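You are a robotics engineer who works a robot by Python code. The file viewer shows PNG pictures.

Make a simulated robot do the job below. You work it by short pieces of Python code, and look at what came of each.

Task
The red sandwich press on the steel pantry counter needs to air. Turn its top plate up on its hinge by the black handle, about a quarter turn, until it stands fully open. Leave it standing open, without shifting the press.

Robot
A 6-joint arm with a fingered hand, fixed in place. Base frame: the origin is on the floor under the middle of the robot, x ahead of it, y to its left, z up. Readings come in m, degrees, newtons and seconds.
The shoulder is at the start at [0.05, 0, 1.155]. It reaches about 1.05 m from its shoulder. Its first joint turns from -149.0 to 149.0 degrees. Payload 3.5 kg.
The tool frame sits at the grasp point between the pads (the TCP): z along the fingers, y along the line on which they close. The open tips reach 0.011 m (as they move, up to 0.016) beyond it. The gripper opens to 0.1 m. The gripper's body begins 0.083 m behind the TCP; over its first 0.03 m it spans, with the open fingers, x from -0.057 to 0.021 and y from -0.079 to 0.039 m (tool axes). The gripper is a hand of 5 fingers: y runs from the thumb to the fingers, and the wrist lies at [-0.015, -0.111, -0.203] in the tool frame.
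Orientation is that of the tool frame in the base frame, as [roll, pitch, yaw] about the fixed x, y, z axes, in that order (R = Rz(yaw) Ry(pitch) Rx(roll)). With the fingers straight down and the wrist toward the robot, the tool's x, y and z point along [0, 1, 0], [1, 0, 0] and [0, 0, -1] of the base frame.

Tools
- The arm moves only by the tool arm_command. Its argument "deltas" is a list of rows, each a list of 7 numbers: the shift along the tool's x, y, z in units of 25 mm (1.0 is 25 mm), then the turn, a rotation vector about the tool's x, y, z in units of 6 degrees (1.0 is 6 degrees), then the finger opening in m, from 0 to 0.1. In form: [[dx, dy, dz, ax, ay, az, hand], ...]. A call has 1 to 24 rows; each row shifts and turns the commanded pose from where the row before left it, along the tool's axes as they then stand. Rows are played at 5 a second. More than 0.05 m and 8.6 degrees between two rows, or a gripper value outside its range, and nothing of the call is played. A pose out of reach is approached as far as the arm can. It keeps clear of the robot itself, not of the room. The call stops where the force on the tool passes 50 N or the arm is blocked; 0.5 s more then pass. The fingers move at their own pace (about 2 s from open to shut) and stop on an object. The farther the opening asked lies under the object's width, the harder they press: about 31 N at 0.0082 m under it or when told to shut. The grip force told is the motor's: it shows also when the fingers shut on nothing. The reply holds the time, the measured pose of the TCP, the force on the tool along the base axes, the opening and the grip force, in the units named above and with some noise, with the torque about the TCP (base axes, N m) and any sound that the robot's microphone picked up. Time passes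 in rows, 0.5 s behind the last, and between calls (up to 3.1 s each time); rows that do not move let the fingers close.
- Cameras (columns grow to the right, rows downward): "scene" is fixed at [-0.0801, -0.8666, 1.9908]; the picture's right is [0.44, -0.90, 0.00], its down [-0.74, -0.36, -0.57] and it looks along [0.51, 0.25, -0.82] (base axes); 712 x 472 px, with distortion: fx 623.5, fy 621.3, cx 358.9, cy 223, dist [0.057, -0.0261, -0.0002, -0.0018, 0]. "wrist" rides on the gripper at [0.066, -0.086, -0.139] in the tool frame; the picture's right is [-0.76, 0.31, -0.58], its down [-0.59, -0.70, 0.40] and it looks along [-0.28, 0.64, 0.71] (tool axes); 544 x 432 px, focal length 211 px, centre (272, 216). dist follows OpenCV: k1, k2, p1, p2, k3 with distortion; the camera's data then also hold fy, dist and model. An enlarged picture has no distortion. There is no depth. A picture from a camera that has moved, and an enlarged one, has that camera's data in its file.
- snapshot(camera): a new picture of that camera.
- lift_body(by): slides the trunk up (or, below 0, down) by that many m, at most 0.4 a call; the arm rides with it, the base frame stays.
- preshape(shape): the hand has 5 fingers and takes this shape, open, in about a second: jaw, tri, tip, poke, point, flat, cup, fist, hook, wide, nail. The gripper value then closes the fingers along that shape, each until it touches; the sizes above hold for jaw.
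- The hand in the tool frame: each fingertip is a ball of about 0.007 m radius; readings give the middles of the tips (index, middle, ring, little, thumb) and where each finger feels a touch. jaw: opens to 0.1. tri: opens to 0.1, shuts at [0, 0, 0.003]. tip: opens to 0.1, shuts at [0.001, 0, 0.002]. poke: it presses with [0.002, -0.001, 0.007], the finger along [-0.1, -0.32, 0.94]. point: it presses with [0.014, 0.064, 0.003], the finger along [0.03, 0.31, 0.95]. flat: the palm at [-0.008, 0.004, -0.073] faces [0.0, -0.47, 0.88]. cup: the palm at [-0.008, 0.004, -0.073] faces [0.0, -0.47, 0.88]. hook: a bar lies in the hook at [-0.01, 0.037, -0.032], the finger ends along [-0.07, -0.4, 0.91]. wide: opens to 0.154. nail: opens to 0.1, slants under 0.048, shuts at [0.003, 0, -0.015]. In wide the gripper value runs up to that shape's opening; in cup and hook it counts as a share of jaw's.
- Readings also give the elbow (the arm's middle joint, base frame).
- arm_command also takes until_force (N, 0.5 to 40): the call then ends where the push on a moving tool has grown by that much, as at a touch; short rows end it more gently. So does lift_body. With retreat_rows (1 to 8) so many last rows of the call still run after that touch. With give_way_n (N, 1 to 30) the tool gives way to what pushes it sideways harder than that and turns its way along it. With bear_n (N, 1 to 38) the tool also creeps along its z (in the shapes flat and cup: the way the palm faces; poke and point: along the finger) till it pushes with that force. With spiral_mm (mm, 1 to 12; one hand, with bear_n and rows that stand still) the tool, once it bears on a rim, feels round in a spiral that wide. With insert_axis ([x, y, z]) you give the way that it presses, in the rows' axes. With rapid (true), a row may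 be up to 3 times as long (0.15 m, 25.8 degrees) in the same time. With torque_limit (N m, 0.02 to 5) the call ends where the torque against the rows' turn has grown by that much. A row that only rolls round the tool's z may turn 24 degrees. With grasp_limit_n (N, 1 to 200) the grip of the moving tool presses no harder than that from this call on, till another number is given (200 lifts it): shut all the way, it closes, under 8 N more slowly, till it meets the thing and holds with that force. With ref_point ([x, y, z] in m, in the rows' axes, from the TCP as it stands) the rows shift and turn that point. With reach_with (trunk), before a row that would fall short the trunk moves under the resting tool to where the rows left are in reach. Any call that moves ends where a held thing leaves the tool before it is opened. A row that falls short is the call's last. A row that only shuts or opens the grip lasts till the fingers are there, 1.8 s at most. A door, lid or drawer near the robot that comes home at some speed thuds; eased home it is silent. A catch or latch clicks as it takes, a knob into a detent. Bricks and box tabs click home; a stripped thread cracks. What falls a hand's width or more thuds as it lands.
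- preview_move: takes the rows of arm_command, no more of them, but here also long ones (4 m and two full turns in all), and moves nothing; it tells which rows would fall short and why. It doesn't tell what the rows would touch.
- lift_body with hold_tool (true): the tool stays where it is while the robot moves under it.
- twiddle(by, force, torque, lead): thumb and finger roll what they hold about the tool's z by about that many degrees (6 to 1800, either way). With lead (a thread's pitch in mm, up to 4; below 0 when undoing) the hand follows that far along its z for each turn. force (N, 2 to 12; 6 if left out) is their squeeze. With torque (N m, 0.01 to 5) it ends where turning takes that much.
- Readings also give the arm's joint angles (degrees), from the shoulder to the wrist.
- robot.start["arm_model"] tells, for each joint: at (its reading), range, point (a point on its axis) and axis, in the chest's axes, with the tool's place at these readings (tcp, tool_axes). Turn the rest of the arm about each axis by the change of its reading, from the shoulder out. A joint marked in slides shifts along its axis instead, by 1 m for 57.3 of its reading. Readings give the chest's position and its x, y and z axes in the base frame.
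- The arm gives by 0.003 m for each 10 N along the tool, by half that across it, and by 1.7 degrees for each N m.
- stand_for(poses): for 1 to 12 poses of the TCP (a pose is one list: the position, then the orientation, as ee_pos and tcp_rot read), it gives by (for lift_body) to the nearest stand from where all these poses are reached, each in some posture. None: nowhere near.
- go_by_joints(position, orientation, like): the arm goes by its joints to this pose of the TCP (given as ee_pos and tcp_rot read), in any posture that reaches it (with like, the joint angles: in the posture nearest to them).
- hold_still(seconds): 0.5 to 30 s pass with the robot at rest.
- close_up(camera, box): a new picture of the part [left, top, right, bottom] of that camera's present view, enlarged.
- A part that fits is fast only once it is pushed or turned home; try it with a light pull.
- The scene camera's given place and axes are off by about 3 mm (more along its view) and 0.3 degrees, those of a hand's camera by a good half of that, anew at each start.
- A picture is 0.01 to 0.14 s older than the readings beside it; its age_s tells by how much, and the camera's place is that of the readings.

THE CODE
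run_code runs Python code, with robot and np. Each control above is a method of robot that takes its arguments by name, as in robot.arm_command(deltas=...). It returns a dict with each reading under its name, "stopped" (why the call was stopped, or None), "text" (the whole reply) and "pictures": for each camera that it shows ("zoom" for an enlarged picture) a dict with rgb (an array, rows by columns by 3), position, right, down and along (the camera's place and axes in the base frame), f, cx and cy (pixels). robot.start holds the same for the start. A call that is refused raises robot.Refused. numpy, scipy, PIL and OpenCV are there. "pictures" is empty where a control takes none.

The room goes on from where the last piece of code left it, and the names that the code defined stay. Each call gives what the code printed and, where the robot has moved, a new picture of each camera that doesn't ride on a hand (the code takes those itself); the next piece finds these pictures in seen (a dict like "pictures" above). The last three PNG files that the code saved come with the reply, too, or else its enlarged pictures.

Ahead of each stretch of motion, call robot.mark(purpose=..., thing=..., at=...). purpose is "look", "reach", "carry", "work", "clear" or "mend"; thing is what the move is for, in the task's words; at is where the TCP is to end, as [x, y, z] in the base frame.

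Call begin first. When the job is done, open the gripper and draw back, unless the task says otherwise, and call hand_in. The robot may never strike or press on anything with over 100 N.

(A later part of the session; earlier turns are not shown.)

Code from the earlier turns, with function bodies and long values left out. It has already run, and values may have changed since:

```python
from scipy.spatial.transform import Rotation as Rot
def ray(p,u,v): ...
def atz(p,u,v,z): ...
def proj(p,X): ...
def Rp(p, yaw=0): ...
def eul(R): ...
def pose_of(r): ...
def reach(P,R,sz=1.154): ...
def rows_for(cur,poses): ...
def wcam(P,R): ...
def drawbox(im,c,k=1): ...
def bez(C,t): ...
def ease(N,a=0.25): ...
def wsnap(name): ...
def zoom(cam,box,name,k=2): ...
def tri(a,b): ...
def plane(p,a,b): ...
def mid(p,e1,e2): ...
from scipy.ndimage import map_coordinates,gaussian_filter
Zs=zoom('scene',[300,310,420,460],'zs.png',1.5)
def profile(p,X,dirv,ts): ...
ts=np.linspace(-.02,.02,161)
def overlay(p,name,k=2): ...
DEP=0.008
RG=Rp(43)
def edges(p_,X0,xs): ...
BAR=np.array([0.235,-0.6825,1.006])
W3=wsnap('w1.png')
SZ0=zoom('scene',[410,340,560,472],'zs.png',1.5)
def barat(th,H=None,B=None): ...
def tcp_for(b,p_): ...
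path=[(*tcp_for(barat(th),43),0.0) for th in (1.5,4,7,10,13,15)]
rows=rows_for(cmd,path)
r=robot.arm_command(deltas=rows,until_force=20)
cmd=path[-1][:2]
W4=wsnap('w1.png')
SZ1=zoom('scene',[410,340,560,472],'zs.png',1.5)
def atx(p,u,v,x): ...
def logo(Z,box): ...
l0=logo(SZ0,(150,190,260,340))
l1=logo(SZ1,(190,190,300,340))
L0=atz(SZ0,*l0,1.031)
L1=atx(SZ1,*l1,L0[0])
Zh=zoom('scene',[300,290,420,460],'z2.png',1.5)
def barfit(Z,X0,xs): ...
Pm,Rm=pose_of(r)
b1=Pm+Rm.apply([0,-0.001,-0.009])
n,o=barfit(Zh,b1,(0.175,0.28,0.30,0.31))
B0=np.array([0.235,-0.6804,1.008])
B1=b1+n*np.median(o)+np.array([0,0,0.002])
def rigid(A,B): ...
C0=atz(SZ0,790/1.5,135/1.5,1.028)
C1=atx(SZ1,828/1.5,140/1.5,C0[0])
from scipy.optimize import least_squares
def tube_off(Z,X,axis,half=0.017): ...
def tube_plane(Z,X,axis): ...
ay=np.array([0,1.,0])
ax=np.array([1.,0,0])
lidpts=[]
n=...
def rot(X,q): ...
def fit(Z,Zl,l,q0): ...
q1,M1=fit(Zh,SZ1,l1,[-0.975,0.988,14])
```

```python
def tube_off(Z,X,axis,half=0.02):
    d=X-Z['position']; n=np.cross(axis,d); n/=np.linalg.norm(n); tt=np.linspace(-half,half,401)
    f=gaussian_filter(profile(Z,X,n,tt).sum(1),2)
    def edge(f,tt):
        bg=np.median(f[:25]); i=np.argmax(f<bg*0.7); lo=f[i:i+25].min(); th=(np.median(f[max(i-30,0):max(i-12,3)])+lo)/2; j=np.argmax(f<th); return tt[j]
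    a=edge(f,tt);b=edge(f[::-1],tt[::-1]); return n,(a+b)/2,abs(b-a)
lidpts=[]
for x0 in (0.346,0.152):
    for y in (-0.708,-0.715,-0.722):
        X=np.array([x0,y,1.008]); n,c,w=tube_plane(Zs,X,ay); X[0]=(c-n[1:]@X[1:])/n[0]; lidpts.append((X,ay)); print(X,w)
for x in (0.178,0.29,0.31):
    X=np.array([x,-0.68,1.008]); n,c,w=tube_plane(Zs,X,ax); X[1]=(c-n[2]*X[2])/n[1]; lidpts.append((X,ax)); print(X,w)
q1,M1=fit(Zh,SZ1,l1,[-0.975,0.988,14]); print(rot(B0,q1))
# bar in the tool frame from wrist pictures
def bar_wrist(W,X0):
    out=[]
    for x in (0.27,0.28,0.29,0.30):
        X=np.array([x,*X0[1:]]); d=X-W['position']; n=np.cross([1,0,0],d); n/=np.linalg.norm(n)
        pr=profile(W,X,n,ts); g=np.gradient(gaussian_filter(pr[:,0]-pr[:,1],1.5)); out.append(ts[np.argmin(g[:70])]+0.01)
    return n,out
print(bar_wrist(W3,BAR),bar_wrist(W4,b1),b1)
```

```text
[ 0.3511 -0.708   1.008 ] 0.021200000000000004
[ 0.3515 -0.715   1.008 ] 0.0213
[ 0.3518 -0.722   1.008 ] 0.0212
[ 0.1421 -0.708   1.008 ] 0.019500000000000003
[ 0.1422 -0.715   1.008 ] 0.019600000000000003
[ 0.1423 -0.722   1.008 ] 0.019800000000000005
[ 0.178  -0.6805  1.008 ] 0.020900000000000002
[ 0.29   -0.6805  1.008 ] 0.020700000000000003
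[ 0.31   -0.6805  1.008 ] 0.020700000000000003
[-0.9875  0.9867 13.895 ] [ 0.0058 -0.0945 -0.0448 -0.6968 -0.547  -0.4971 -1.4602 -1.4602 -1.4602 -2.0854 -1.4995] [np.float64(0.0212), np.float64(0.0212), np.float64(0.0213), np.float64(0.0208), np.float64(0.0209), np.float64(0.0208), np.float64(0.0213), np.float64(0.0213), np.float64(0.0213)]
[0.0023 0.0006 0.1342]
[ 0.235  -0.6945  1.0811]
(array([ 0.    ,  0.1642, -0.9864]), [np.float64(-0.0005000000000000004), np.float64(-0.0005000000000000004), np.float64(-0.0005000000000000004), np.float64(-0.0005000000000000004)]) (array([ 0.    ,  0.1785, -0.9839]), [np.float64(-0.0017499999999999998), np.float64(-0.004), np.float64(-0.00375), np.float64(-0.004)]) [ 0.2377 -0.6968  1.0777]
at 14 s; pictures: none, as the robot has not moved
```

```python
for zl in (1.036,1.039,1.0415,1.044):
    L0=atz(SZ0,*l0,zl); print(L0); q1,M1=fit(Zh,SZ1,l1,[-0.975,0.988,14]); print(rot(B0,q1))
```

```text
[ 0.2486 -0.8471  1.036 ]
[-0.9828  0.9901 14.1157] [ 0.1268 -0.0744  0.0243 -0.6352 -0.5359 -0.4366 -0.824  -0.824  -0.824  -1.2385 -0.726 ] [np.float64(0.0212), np.float64(0.0212), np.float64(0.0212), np.float64(0.0209), np.float64(0.0209), np.float64(0.0209), np.float64(0.0212), np.float64(0.0212), np.float64(0.0212)]
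[0.0022 0.0006 0.1329]
[ 0.235  -0.6939  1.0812]
[ 0.2476 -0.8471  1.039 ]
[-0.9817  0.9918 14.1312] [ 0.1502  0.0477  0.1453 -0.6223 -0.5237 -0.4251 -0.4629 -0.4629 -0.4629 -0.7172 -0.3658] [np.float64(0.0212), np.float64(0.0212), np.float64(0.0212), np.float64(0.0209), np.float64(0.0209), np.float64(0.0209), np.float64(0.0213), np.float64(0.0213), np.float64(0.0213)]
[0.0021 0.0005 0.1316]
[ 0.235  -0.6935  1.0811]
[ 0.2468 -0.8472  1.0415]
[-0.9817  0.993  14.0949] [ 0.2529  0.1002  0.1975 -0.5709 -0.4223 -0.3238 -0.1238 -0.1238 -0.1738 -0.2229 -0.1005] [np.float64(0.0212), np.float64(0.0213), np.float64(0.0211), np.float64(0.0208), np.float64(0.0209), np.float64(0.0209), np.float64(0.0212), np.float64(0.0212), np.float64(0.0213)]
[0.0021 0.0005 0.1302]
[ 0.235  -0.6931  1.0809]
[ 0.2459 -0.8472  1.044 ]
[-0.9828  0.9939 13.9757] [ 0.3763  0.2224  0.3185 -0.5079 -0.4101 -0.3122  0.1651  0.1651  0.1651  0.2726  0.0979] [np.float64(0.0212), np.float64(0.0213), np.float64(0.0211), np.float64(0.0209), np.float64(0.0209), np.float64(0.0209), np.float64(0.0212), np.float64(0.0212), np.float64(0.0214)]
[0.0021 0.0005 0.1284]
[ 0.235  -0.6928  1.0806]
at 14 s; pictures: none, as the robot has not moved
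```

```python
L0=atz(SZ0,*l0,1.0425)
H=np.array([0.237,-0.980,0.991]); BAR=np.array([0.237,-0.6825,1.006])
print(barat(14.3),cmd[0]-RG.apply([0,0,DEP]))
path=[(*tcp_for(barat(14.3+(55-14.3)*t),43),0.0) for t in ease(13,0.25)]
rows=rows_for(cmd,path)
robot.mark(purpose='work',thing='top plate of the sandwich press, by its black handle',at=path[-1][0].tolist())
r=robot.arm_command(deltas=rows); print(r['text']); cmd=path[-1][:2]; print(cmd[0])
W5=wsnap('w1.png')
Zh2=zoom('scene',[380,270,570,472],'zs.png',1.5)
```

```text
[ 0.237  -0.6954  1.079 ] [ 0.235  -0.697   1.0798]
time: 16.6
ee_pos: [0.2384, -0.8305, 1.2351]
tcp_rot: [133.2, 0.2, 0.1]
wrist_force: [0.7, -2.1, -8.6]
ft_torque: [-0.02, 0.0, 0.05]
finger_gap: 0.0099
gripper_force: 13.5
shape: jaw
fingertips: [[0.0068, 0.011, 0.003], [-0.0111, 0.0086, 0.0013], [-0.0276, 0.0105, -0.0002], [-0.0434, 0.0123, -0.011], [-0.0003, -0.0127, 0.0019]]
touch: [[0.008, 0.0076, -0.0118], [-0.0105, 0.0059, -0.0054], [-0.0267, 0.0064, -0.007], [-0.0433, 0.008, -0.0123], [-0.0006, -0.0122, -0.0079]]
joint angles: [73.9, 102.5, 0.0, 9.3, -41.4, -24.4, 40.3]
elbow: [0.1964, -0.511, 1.2727]
joints allow a turn about the tool's z of: [120.0, 0.0]
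trunk travel left (down, up): [-0.65, 0.06]
chest position: [-0.0009, -0.0024, 1.1549]
chest axes: [[1.0, 0.0, 0.0013], [0.0, 1.0, 0.0018], [-0.0013, -0.0018, 1.0]]
[ 0.237  -0.8275  1.2378]
at 17 s; pictures: scene, w1.png, zs.png
```

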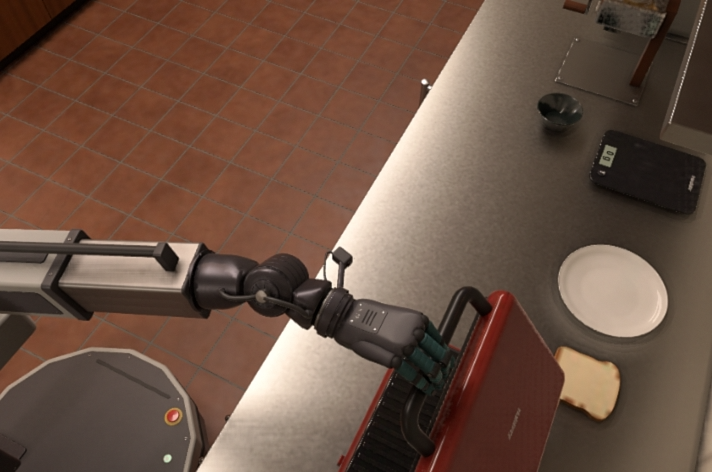

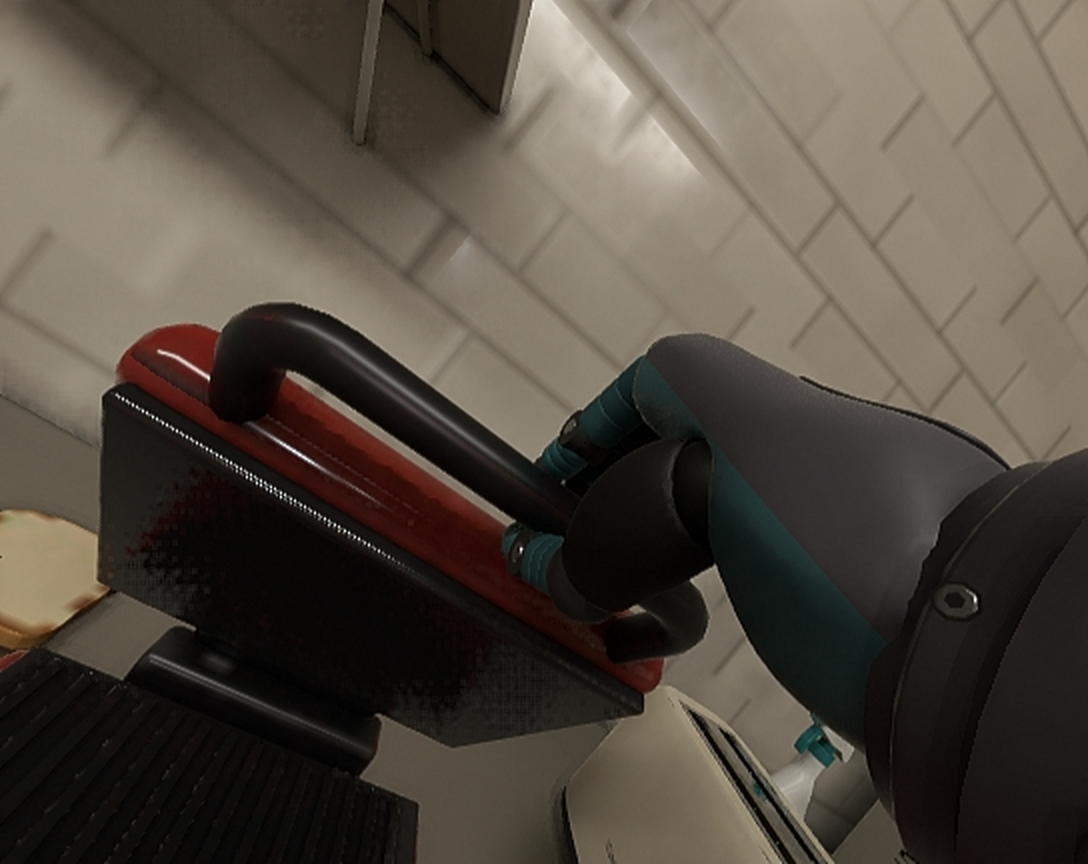

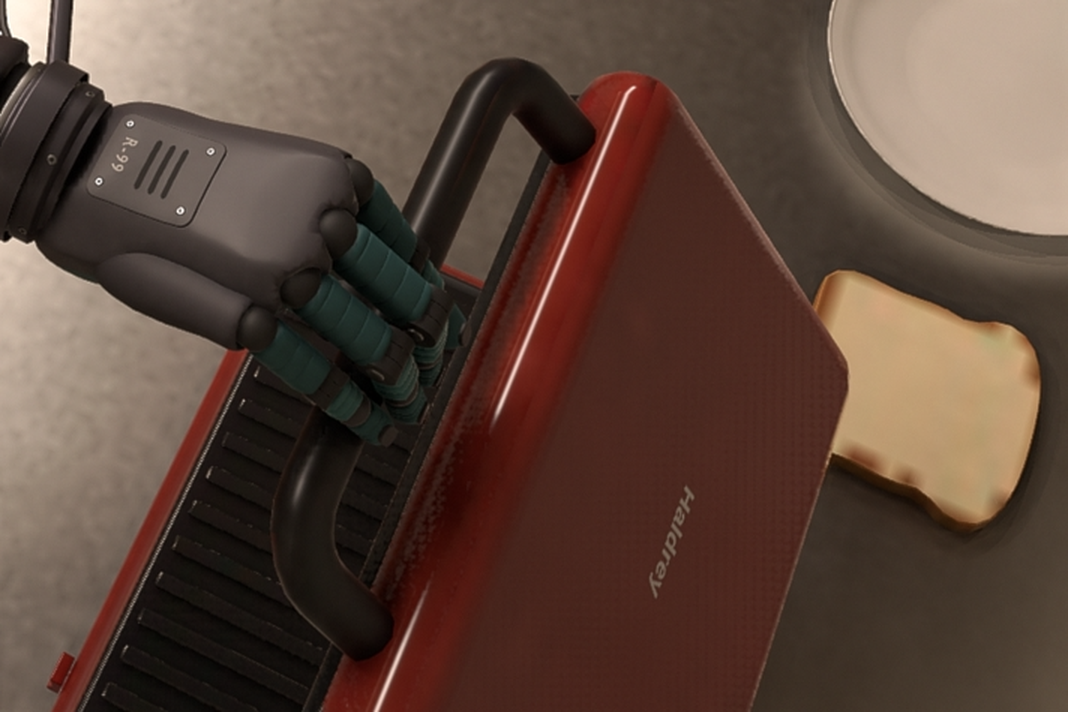

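```python
l2=logo(Zh2,(420,310,480,410)); print(l2, atx(Zh2,*l2,L0[0]))
qq=[-0.979,0.993,55]
meas=[]
for X,a in lidpts[:2]+lidpts[7:]:
    meas.append((X,tube_plane(Zh2,rot(X,qq),Rot.from_euler('x',55,degrees=True).apply(a)))); print(meas[-1][1][2])
def res(q):
    qa=[q[0],q[1],q[2]];qb=[q[0],q[1],q[3]]; L=atz(SZ0,*l0,q[4])
    e=[(n@rot(X,qa)-c)*1e3 for (X,a),(n,c,w) in zip(lidpts,M1)]+list((proj(SZ1,rot(L,qa))[0]-l1)*0.7)
    e+=[(n@rot(X,qb)-c)*1e3 for X,(n,c,w) in meas if 0.019<w<0.023]+list((proj(Zh2,rot(L,qb))[0]-l2)*0.7)
    return np.array(e)
o=least_squares(res,[-0.979,0.993,14,55,1.042],x_scale=[.001,.001,.1,.1,.001]);print(o.x,o.fun); print(rot(B0,[o.x[0],o.x[1],o.x[3]]))
Pm,Rm=pose_of(r); b2=Pm+Rm.apply([0,-0.002,-0.010]); print(b2)
Zw=zoom('wrist',[130,140,330,300],'z1.png')
for W in (W3,W4,W5):
    pass
Zb5=zoom('wrist',[30,290,230,432],'za.png')
```

```text
(np.float64(447.39208760155424), np.float64(359.84033910279055)) [ 0.2464 -0.942   1.1314]
0.0295
0.0239
0.020800000000000003
0.0206
[-0.9821  0.9933 14.0499 53.8196  1.0424] [ 0.2931  0.143   0.2429 -0.5538 -0.4539 -0.3539 -0.0175 -0.0175 -0.0175 -0.0655 -0.039   0.0083  0.0083  0.0076  0.0456]
[ 0.235  -0.8159  1.2455]
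[ 0.2384 -0.8218  1.2405]
at 17 s; pictures: z1.png, za.png
```

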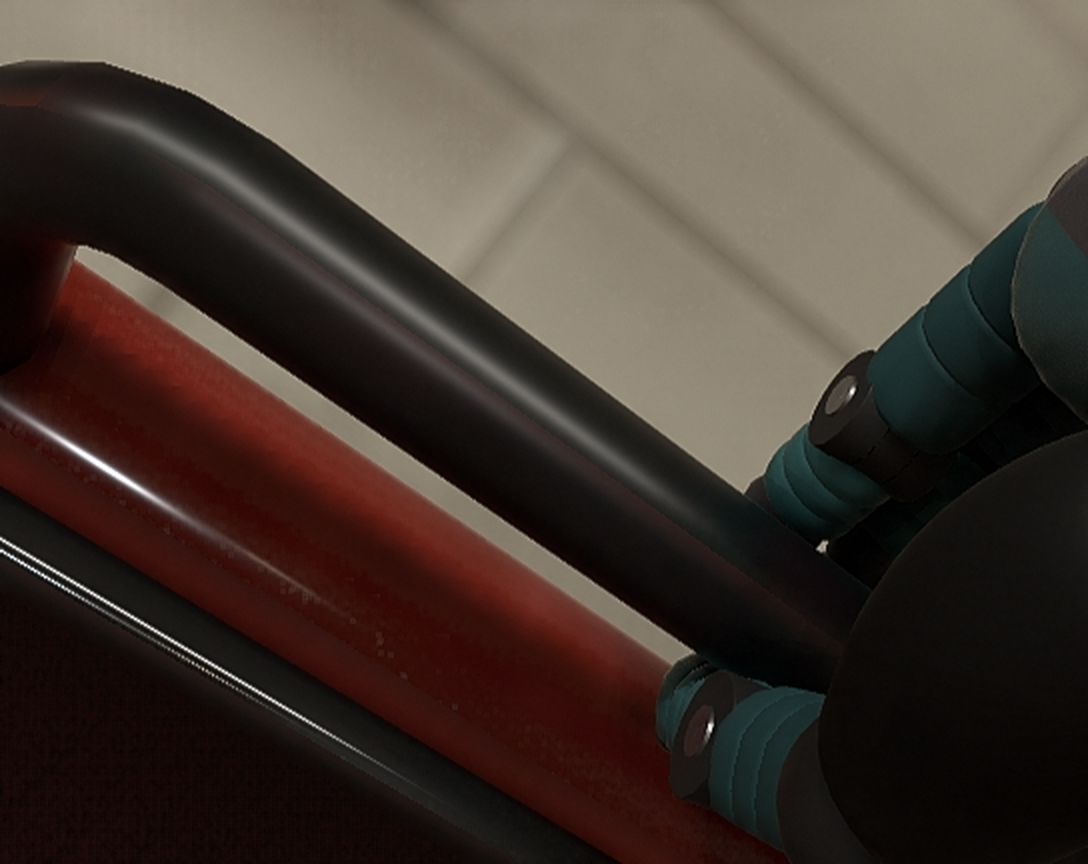

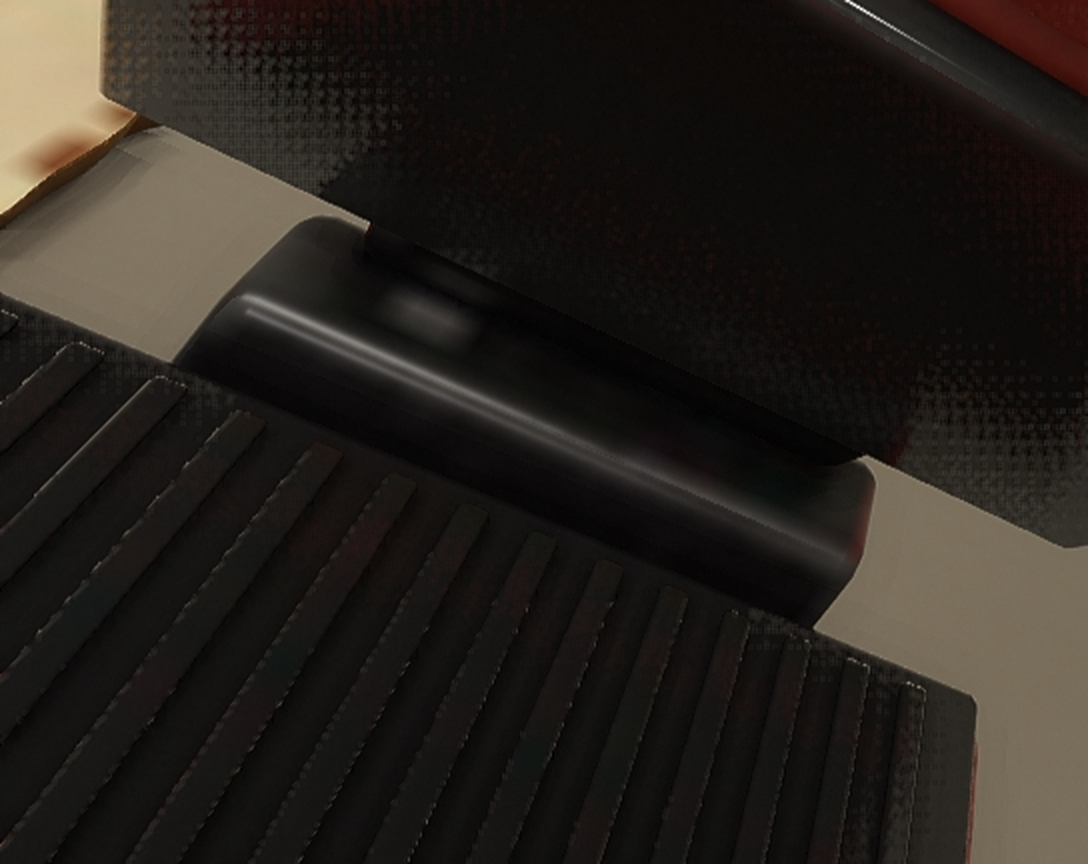

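```python
H=np.array([0.238,-0.983,0.991]); BAR=np.array([0.238,-0.6825,1.006]); BT=np.array([0,-0.002,-0.0125])
def tcp_for(b,p_): R=Rp(p_); return b-R.apply(BT),R
print(tcp_for(barat(53.8),43)[0],cmd[0],r['ee_pos'])
for th in (80,85,88,90,92,94,96):
    print(th,barat(th),[(p_,round(reach(*tcp_for(barat(th),p_))[0],3),round(reach(*tcp_for(barat(th),p_),1.214)[0],3)) for p_ in (43,38,33,28,22)])
path=[(*tcp_for(barat(th),np.interp(th,[54,84,92],[43,36,28])),0.0) for th in (60,66,72,78,84,86,88,90,91,92,93,94,95,96)]
print(robot.preview_move(deltas=rows_for(cmd,path))['text'])
```

```text
[ 0.238  -0.8281  1.2353] [ 0.237  -0.8275  1.2378] [0.2384, -0.8305, 1.2351]
80 [ 0.238  -0.9456  1.2895] [(43, np.float64(0.775), np.float64(0.763)), (38, np.float64(0.767), np.float64(0.756)), (33, np.float64(0.761), np.float64(0.752)), (28, np.float64(0.758), np.float64(0.75)), (22, np.float64(0.756), np.float64(0.75))]
85 [ 0.238  -0.9718  1.2917] [(43, np.float64(0.8), np.float64(0.788)), (38, np.float64(0.792), np.float64(0.782)), (33, np.float64(0.787), np.float64(0.777)), (28, np.float64(0.783), np.float64(0.775)), (22, np.float64(0.781), np.float64(0.775))]
88 [ 0.238  -0.9875  1.2918] [(43, np.float64(0.815), np.float64(0.803)), (38, np.float64(0.807), np.float64(0.797)), (33, np.float64(0.802), np.float64(0.793)), (28, np.float64(0.798), np.float64(0.791)), (22, np.float64(0.797), np.float64(0.791))]
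90 [ 0.238  -0.998   1.2915] [(43, np.float64(0.825), np.float64(0.813)), (38, np.float64(0.817), np.float64(0.807)), (33, np.float64(0.812), np.float64(0.803)), (28, np.float64(0.808), np.float64(0.801)), (22, np.float64(0.807), np.float64(0.801))]
92 [ 0.238  -1.0085  1.2908] [(43, np.float64(0.835), np.float64(0.823)), (38, np.float64(0.827), np.float64(0.817)), (33, np.float64(0.822), np.float64(0.813)), (28, np.float64(0.818), np.float64(0.811)), (22, np.float64(0.817), np.float64(0.811))]
94 [ 0.238  -1.0189  1.2897] [(43, np.float64(0.844), np.float64(0.833)), (38, np.float64(0.837), np.float64(0.827)), (33, np.float64(0.832), np.float64(0.823)), (28, np.float64(0.828), np.float64(0.821)), (22, np.float64(0.827), np.float64(0.821))]
96 [ 0.238  -1.0293  1.2883] [(43, np.float64(0.854), np.float64(0.843)), (38, np.float64(0.847), np.float64(0.837)), (33, np.float64(0.841), np.float64(0.833)), (28, np.float64(0.838), np.float64(0.831)), (22, np.float64(0.837), np.float64(0.831))]
would fall short: row 11, 12, 13, 14 (row 11: joint 3 at its end (1 is at the shoulder); short by 0.007 m and 0.0 degrees; no clear posture reaches the last pose from here; with reach_with the robot looks for a place from which the rows are in reach)
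fingertips at the last pose, as now bent (base frame): [[0.245, -1.049, 1.292], [0.228, -1.047, 1.29], [0.212, -1.046, 1.293], [0.196, -1.038, 1.301], [0.239, -1.038, 1.272]]
at 17 s; pictures: scene
```

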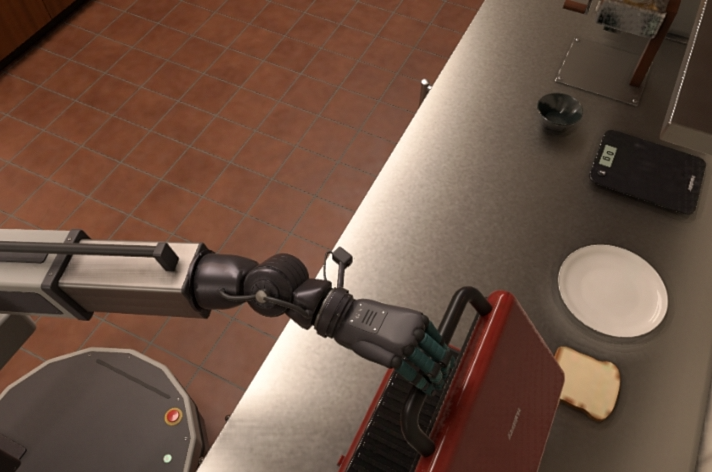

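```python
pit=lambda th: np.interp(th,[54,78,91],[43,38,29])
path=[(*tcp_for(barat(th),pit(th)),0.0) for th in 53.8+(78-53.8)*ease(9,0.3)]
rows=rows_for(cmd,path)
robot.mark(purpose='work',thing='top plate of the sandwich press, by its black handle',at=path[-1][0].tolist())
r=robot.arm_command(deltas=rows); print(r['text']); cmd=path[-1][:2]; print(cmd[0])
W6=wsnap('w1.png')
Zh3=zoom('scene',[450,270,640,472],'zs.png',1.5)
```

```text
time: 18.9
ee_pos: [0.2384, -0.9485, 1.2807]
tcp_rot: [128.1, 0.1, 0.2]
wrist_force: [-0.3, -0.8, -9.8]
ft_torque: [-0.05, 0.06, 0.03]
finger_gap: 0.0075
gripper_force: 14.4
shape: jaw
fingertips: [[0.0062, 0.0083, 0.0024], [-0.0112, 0.0068, 0.0016], [-0.0273, 0.008, -0.0002], [-0.0425, 0.0112, -0.0113], [0.0002, -0.0111, 0.0018]]
touch: [[0.0073, 0.0073, -0.014], -, -, [-0.0415, 0.0069, -0.0144], [0.0006, -0.013, -0.0105]]
joint angles: [76.3, 102.6, 0.0, 15.8, -45.6, -19.1, 44.1]
elbow: [0.2038, -0.6208, 1.2976]
joints allow a turn about the tool's z of: [50.0, 0.0]
trunk travel left (down, up): [-0.65, 0.06]
chest position: [-0.0009, -0.0028, 1.1549]
chest axes: [[1.0, 0.0001, 0.0013], [-0.0001, 1.0, 0.0022], [-0.0013, -0.0022, 1.0]]
[ 0.238  -0.9463  1.2819]
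at 19 s; pictures: scene, w1.png, zs.png
```

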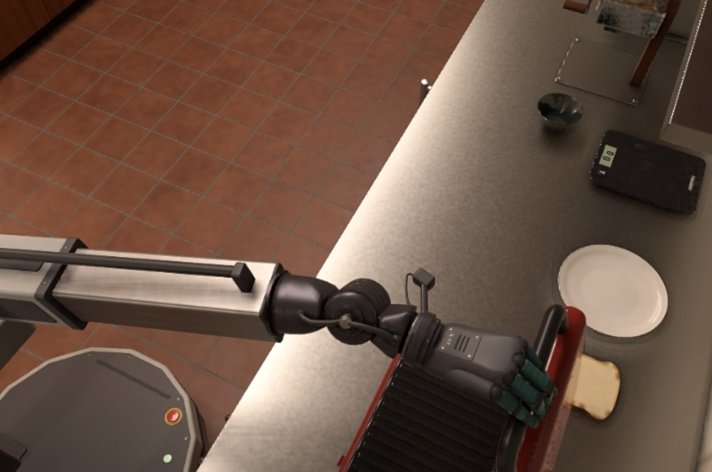

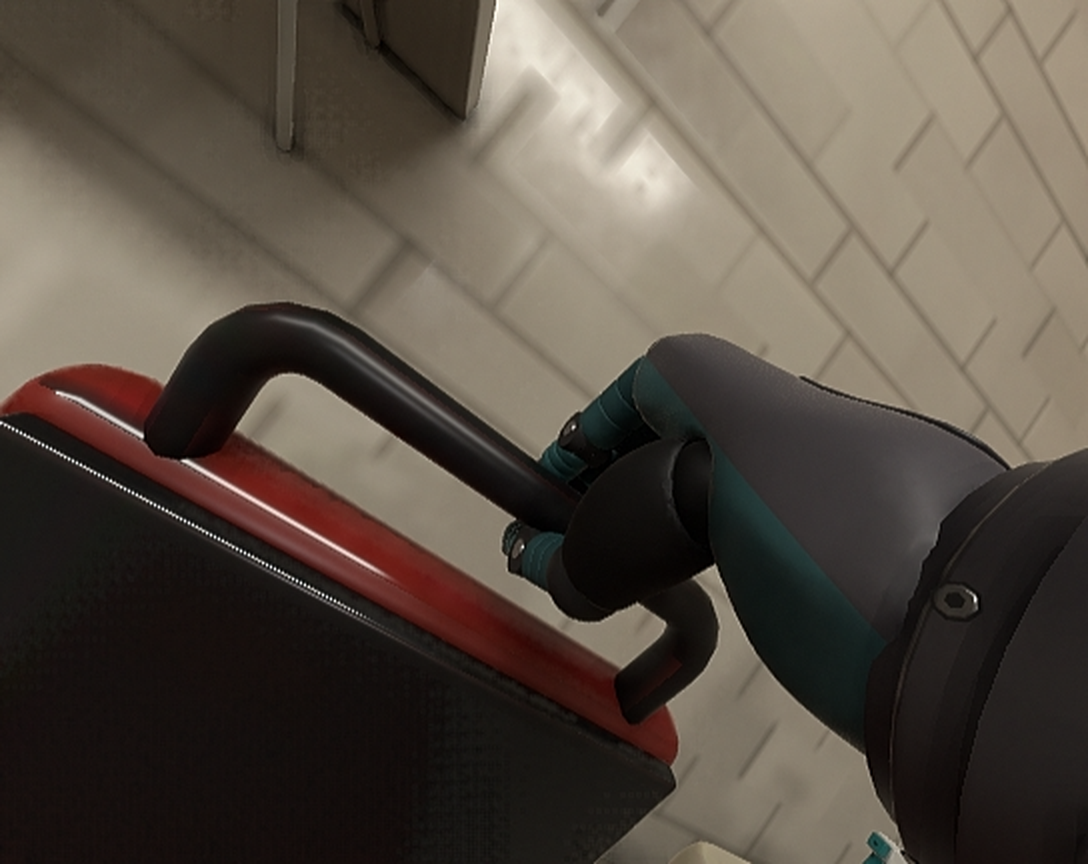

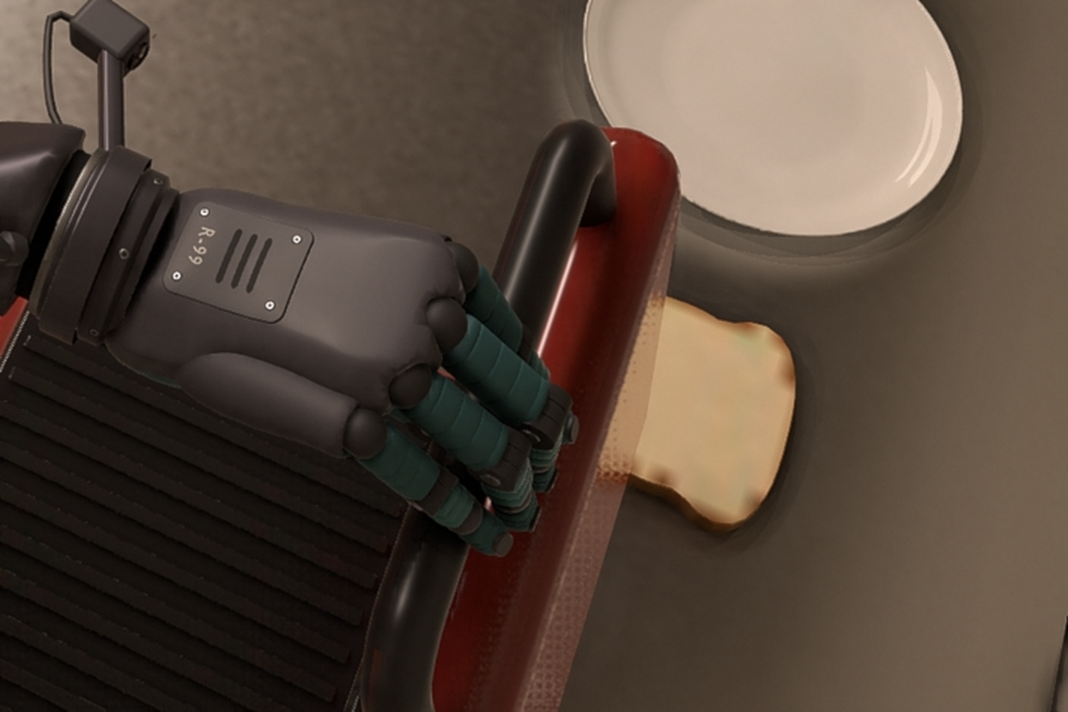

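```python
HS=[-0.9821,0.9933]
def angle_scene(Z,th0,xs=(0.30,0.315),side=1):
    # outer (+y) silhouette of the bar against the counter
    out=[]
    for x in xs:
        X=rot(np.array([x,-0.6805,1.008]),[*HS,th0]); d=X-Z['position']; n=np.cross(ax,d); n/=np.linalg.norm(n)
        tt=np.linspace(0.04,-0.02,601); f=gaussian_filter(profile(Z,X,n,tt).sum(1),2); g=np.gradient(f); e=tt[5+np.argmin(g[5:450])]-0.0104
        out.append(th0-np.degrees(e/0.302/abs(n@Rot.from_euler('x',th0+2.8,degrees=True).apply([0,0,1]))))
    return out
print(angle_scene(Zh3,77))
BT=np.array([0,-0.001,-0.0145])
print(tcp_for(barat(77.5),38)[0])
path=[(*tcp_for(barat(th),pit(th)),0.0) for th in (79,81,83,85,86.5,88,89,90,91,91.5)]
rows=rows_for(cmd,path); print([round(reach(P,R,1.19)[0],3) for P,R,g in path]); print(robot.preview_move(deltas=rows)['text'])
```

```text
[np.float64(78.7905860769356), np.float64(78.77153728888308)]
[ 0.238  -0.9446  1.2795]
[np.float64(0.755), np.float64(0.763), np.float64(0.772), np.float64(0.782), np.float64(0.788), np.float64(0.795), np.float64(0.8), np.float64(0.805), np.float64(0.81), np.float64(0.812)]
every row is in reach
fingertips at the last pose, as now bent (base frame): [[0.245, -1.026, 1.291], [0.228, -1.025, 1.29], [0.212, -1.023, 1.291], [0.197, -1.015, 1.299], [0.239, -1.016, 1.274]]
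at 19 s; pictures: scene
```

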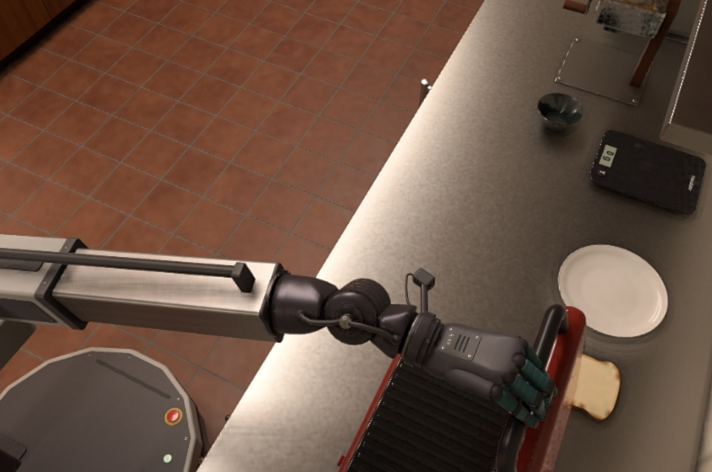

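```python
robot.mark(purpose='work',thing='top plate of the sandwich press, by its black handle',at=path[-1][0].tolist())
r=robot.arm_command(deltas=rows,until_force=5); print(r['text'],r['stopped']); cmd=path[-1][:2]; print(cmd[0])
W7=wsnap('w1.png')
Zh4=zoom('scene',[490,270,680,472],'zs.png',1.5)
```

```text
time: 20.5
ee_pos: [0.2384, -0.9646, 1.2838]
tcp_rot: [125.6, 0.3, 0.3]
wrist_force: [-0.4, 0.0, -5.3]
ft_torque: [-0.09, 0.01, 0.0]
finger_gap: 0.0075
gripper_force: 13.9
shape: jaw
fingertips: [[0.0062, 0.0083, 0.0024], [-0.0112, 0.0068, 0.0016], [-0.0269, 0.0056, 0.0001], [-0.0425, 0.0112, -0.0113], [0.0009, -0.0102, 0.0013]]
touch: [[0.0066, 0.0075, -0.0151], -, -, [-0.0433, 0.0073, -0.0168], [0.0003, -0.013, -0.0119]]
joint angles: [76.6, 101.7, 0.0, 16.6, -52.8, -16.5, 51.0]
elbow: [0.2007, -0.6389, 1.2919]
joints allow a turn about the tool's z of: [50.0, 0.0]
trunk travel left (down, up): [-0.65, 0.06]
chest position: [-0.0011, -0.0022, 1.1549]
chest axes: [[1.0, 0.0, 0.0015], [0.0, 1.0, 0.0016], [-0.0015, -0.0016, 1.0]]
stopped in row 3: the force on the tool changed by as much as was asked; the commanded pose now lies on the row's line, as far along as the tool got stopped in row 3: the force on the tool changed by as much as was asked; the commanded pose now lies on the row's line, as far along as the tool got
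[ 0.238  -1.019   1.2848]
at 21 s; pictures: scene, w1.png, zs.png
```

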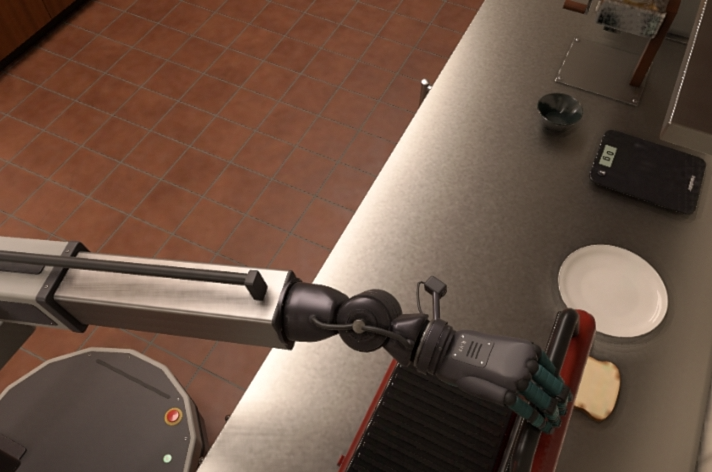

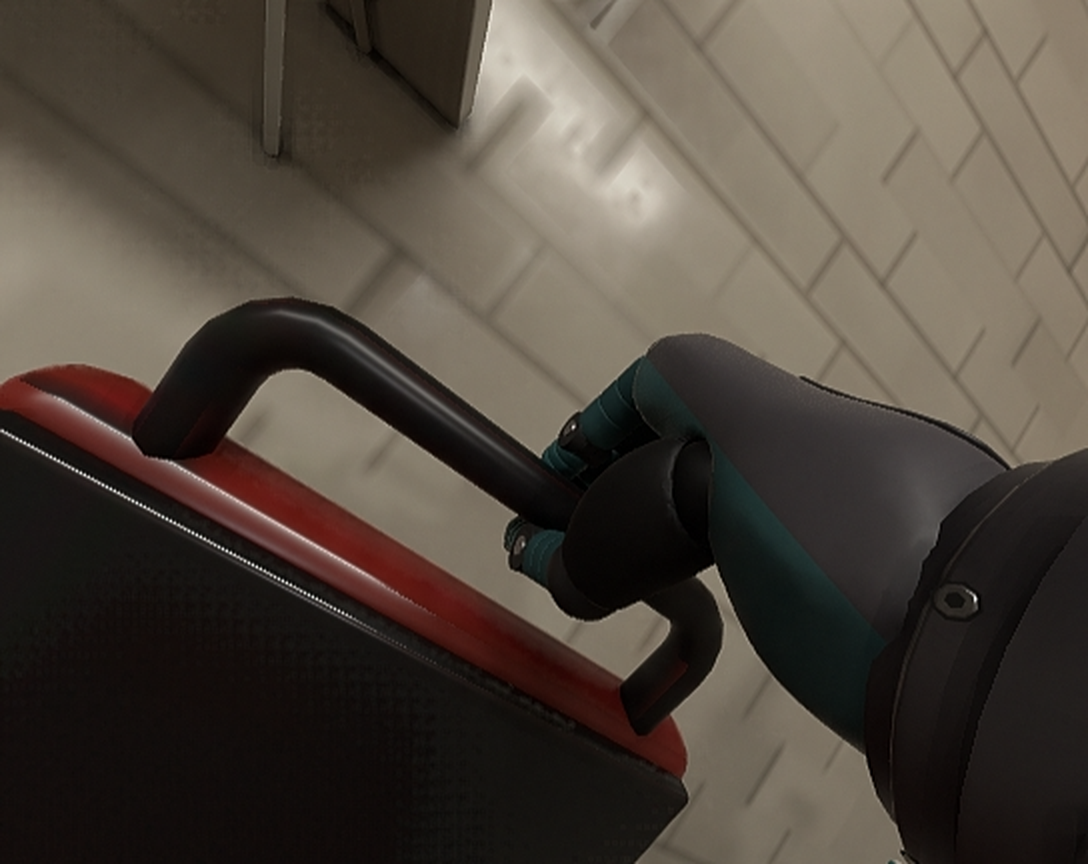

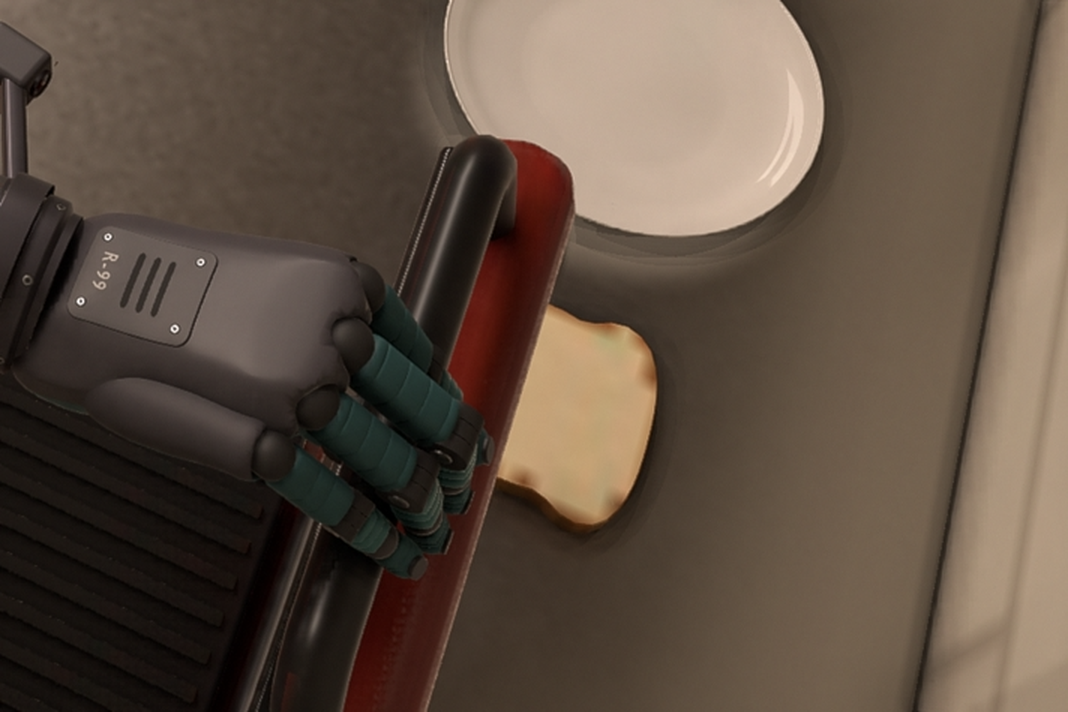

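```python
cmd=tcp_for(barat(81.3),pit(81.3)); print(cmd[0])
path=[(*tcp_for(barat(th),pit(th)),0.0) for th in (83,85,86.5,88,89,90,91,91.5)]
rows=rows_for(cmd,path)
robot.mark(purpose='work',thing='top plate of the sandwich press, by its black handle',at=path[-1][0].tolist())
r=robot.arm_command(deltas=rows,until_force=5); print(r['text']); cmd=path[-1][:2]; print(cmd[0])
W7=wsnap('w1.png')
Zh4=zoom('scene',[490,270,680,472],'zs.png',1.5)
```

```text
[ 0.238  -0.9647  1.2827]
time: 23.4
ee_pos: [0.2393, -1.0197, 1.2828]
tcp_rot: [119.5, 0.5, 0.1]
wrist_force: [0.0, -0.9, -4.9]
ft_torque: [-0.02, 0.15, 0.02]
finger_gap: 0.0095
gripper_force: 14.0
shape: jaw
fingertips: [[0.005, 0.0073, 0.002], [-0.0107, 0.004, 0.0013], [-0.0276, 0.0052, 0.0003], [-0.0442, 0.0111, -0.0117], [0.0015, -0.0072, 0.0008]]
touch: [[0.007, 0.0079, -0.0175], -, [-0.0284, 0.0067, -0.0155], [-0.0428, 0.008, -0.0192], [0.0003, -0.0123, -0.018]]
joint angles: [77.4, 99.4, 0.0, 19.2, -82.6, -12.3, 80.2]
elbow: [0.2043, -0.6869, 1.2731]
joints allow a turn about the tool's z of: [0.0, 0.0]
trunk travel left (down, up): [-0.65, 0.06]
chest position: [-0.0009, -0.0023, 1.1549]
chest axes: [[1.0, 0.0, 0.0013], [0.0, 1.0, 0.0018], [-0.0013, -0.0018, 1.0]]
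stopped in row 8: the force on the tool changed by as much as was asked; the commanded pose now lies on the row's line, as far along as the tool got
[ 0.238  -1.019   1.2848]
at 23 s; pictures: scene, w1.png, zs.png
```

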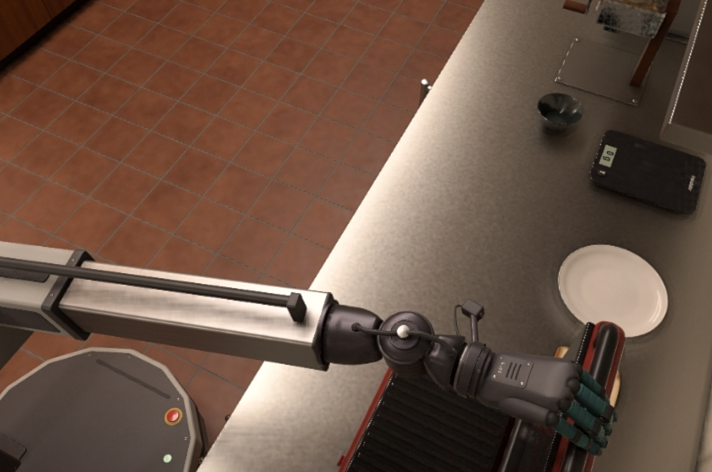

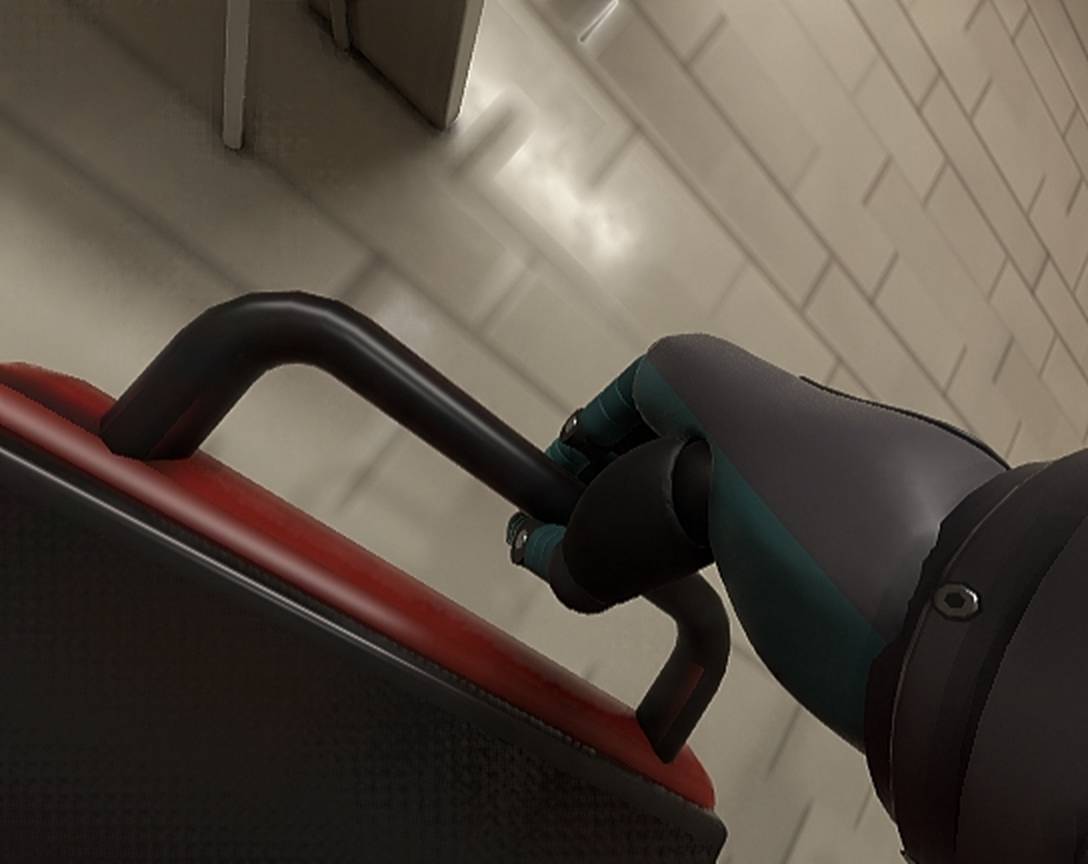

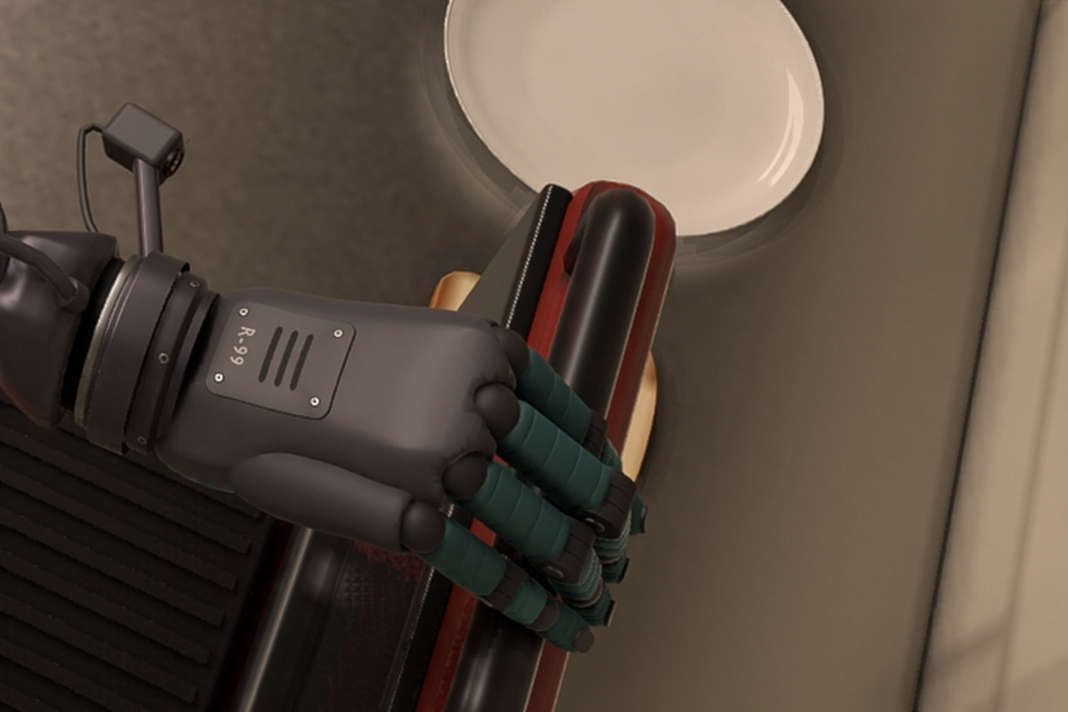

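```python
def angle_red(Z,th0,xs=(0.29,0.305,0.32)):
    out=[]
    for x in xs:
        X=rot(np.array([x,-0.6805,1.008]),[*HS,th0]); d=X-Z['position']; n=np.cross(ax,d); n/=np.linalg.norm(n)
        tt=np.linspace(-0.02,0.02,401); pr=profile(Z,X,n,tt); f=gaussian_filter(pr[:,0]-pr[:,1],2); g=np.gradient(f)
        a=tt[5+np.argmin(g[5:190])]; b=tt[210+np.argmax(g[210:-5])]
        out.append((round(th0-np.degrees((a+b)/2/0.302/abs(n@Rot.from_euler('x',th0+2.8,degrees=True).apply([0,0,1]))),2),round(b-a,4)))
    return out
Zt=zoom('scene',[560,305,650,400],'zs.png',1.5)
print(angle_red(Zt,90.5))
h=robot.hold_still(seconds=0.5); print(h['text'])
Zf=zoom('scene',[325,340,425,472],'za.png',1.5)
```

```text
[(np.float64(89.95), np.float64(0.0218)), (np.float64(89.94), np.float64(0.0219)), (np.float64(89.54), np.float64(0.026))]
time: 24.0
ee_pos: [0.2395, -1.0199, 1.2832]
tcp_rot: [119.1, -0.1, 0.0]
wrist_force: [0.3, 0.3, -5.3]
mean force: [-0.22, -0.21, -5.55]
ft_torque: [-0.04, 0.13, 0.09]
finger_gap: 0.0095
gripper_force: 14.6
shape: jaw
fingertips: [[0.005, 0.0073, 0.002], [-0.0107, 0.004, 0.0013], [-0.0276, 0.0052, 0.0003], [-0.0442, 0.0111, -0.0117], [-0.0006, -0.0067, 0.0018]]
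touch: [[0.007, 0.0078, -0.0179], -, [-0.0278, 0.0069, -0.0157], [-0.044, 0.0079, -0.0185], [0.0002, -0.0129, -0.0182]]
joint angles: [77.4, 99.3, 0.0, 19.2, -85.3, -12.6, 83.3]
elbow: [0.2063, -0.6889, 1.2709]
trunk travel left (down, up): [-0.65, 0.06]
chest position: [-0.001, -0.0024, 1.155]
chest axes: [[1.0, 0.0, 0.0013], [0.0, 1.0, 0.0018], [-0.0013, -0.0018, 1.0]]
at 24 s; pictures: scene, zs.png, za.png
```

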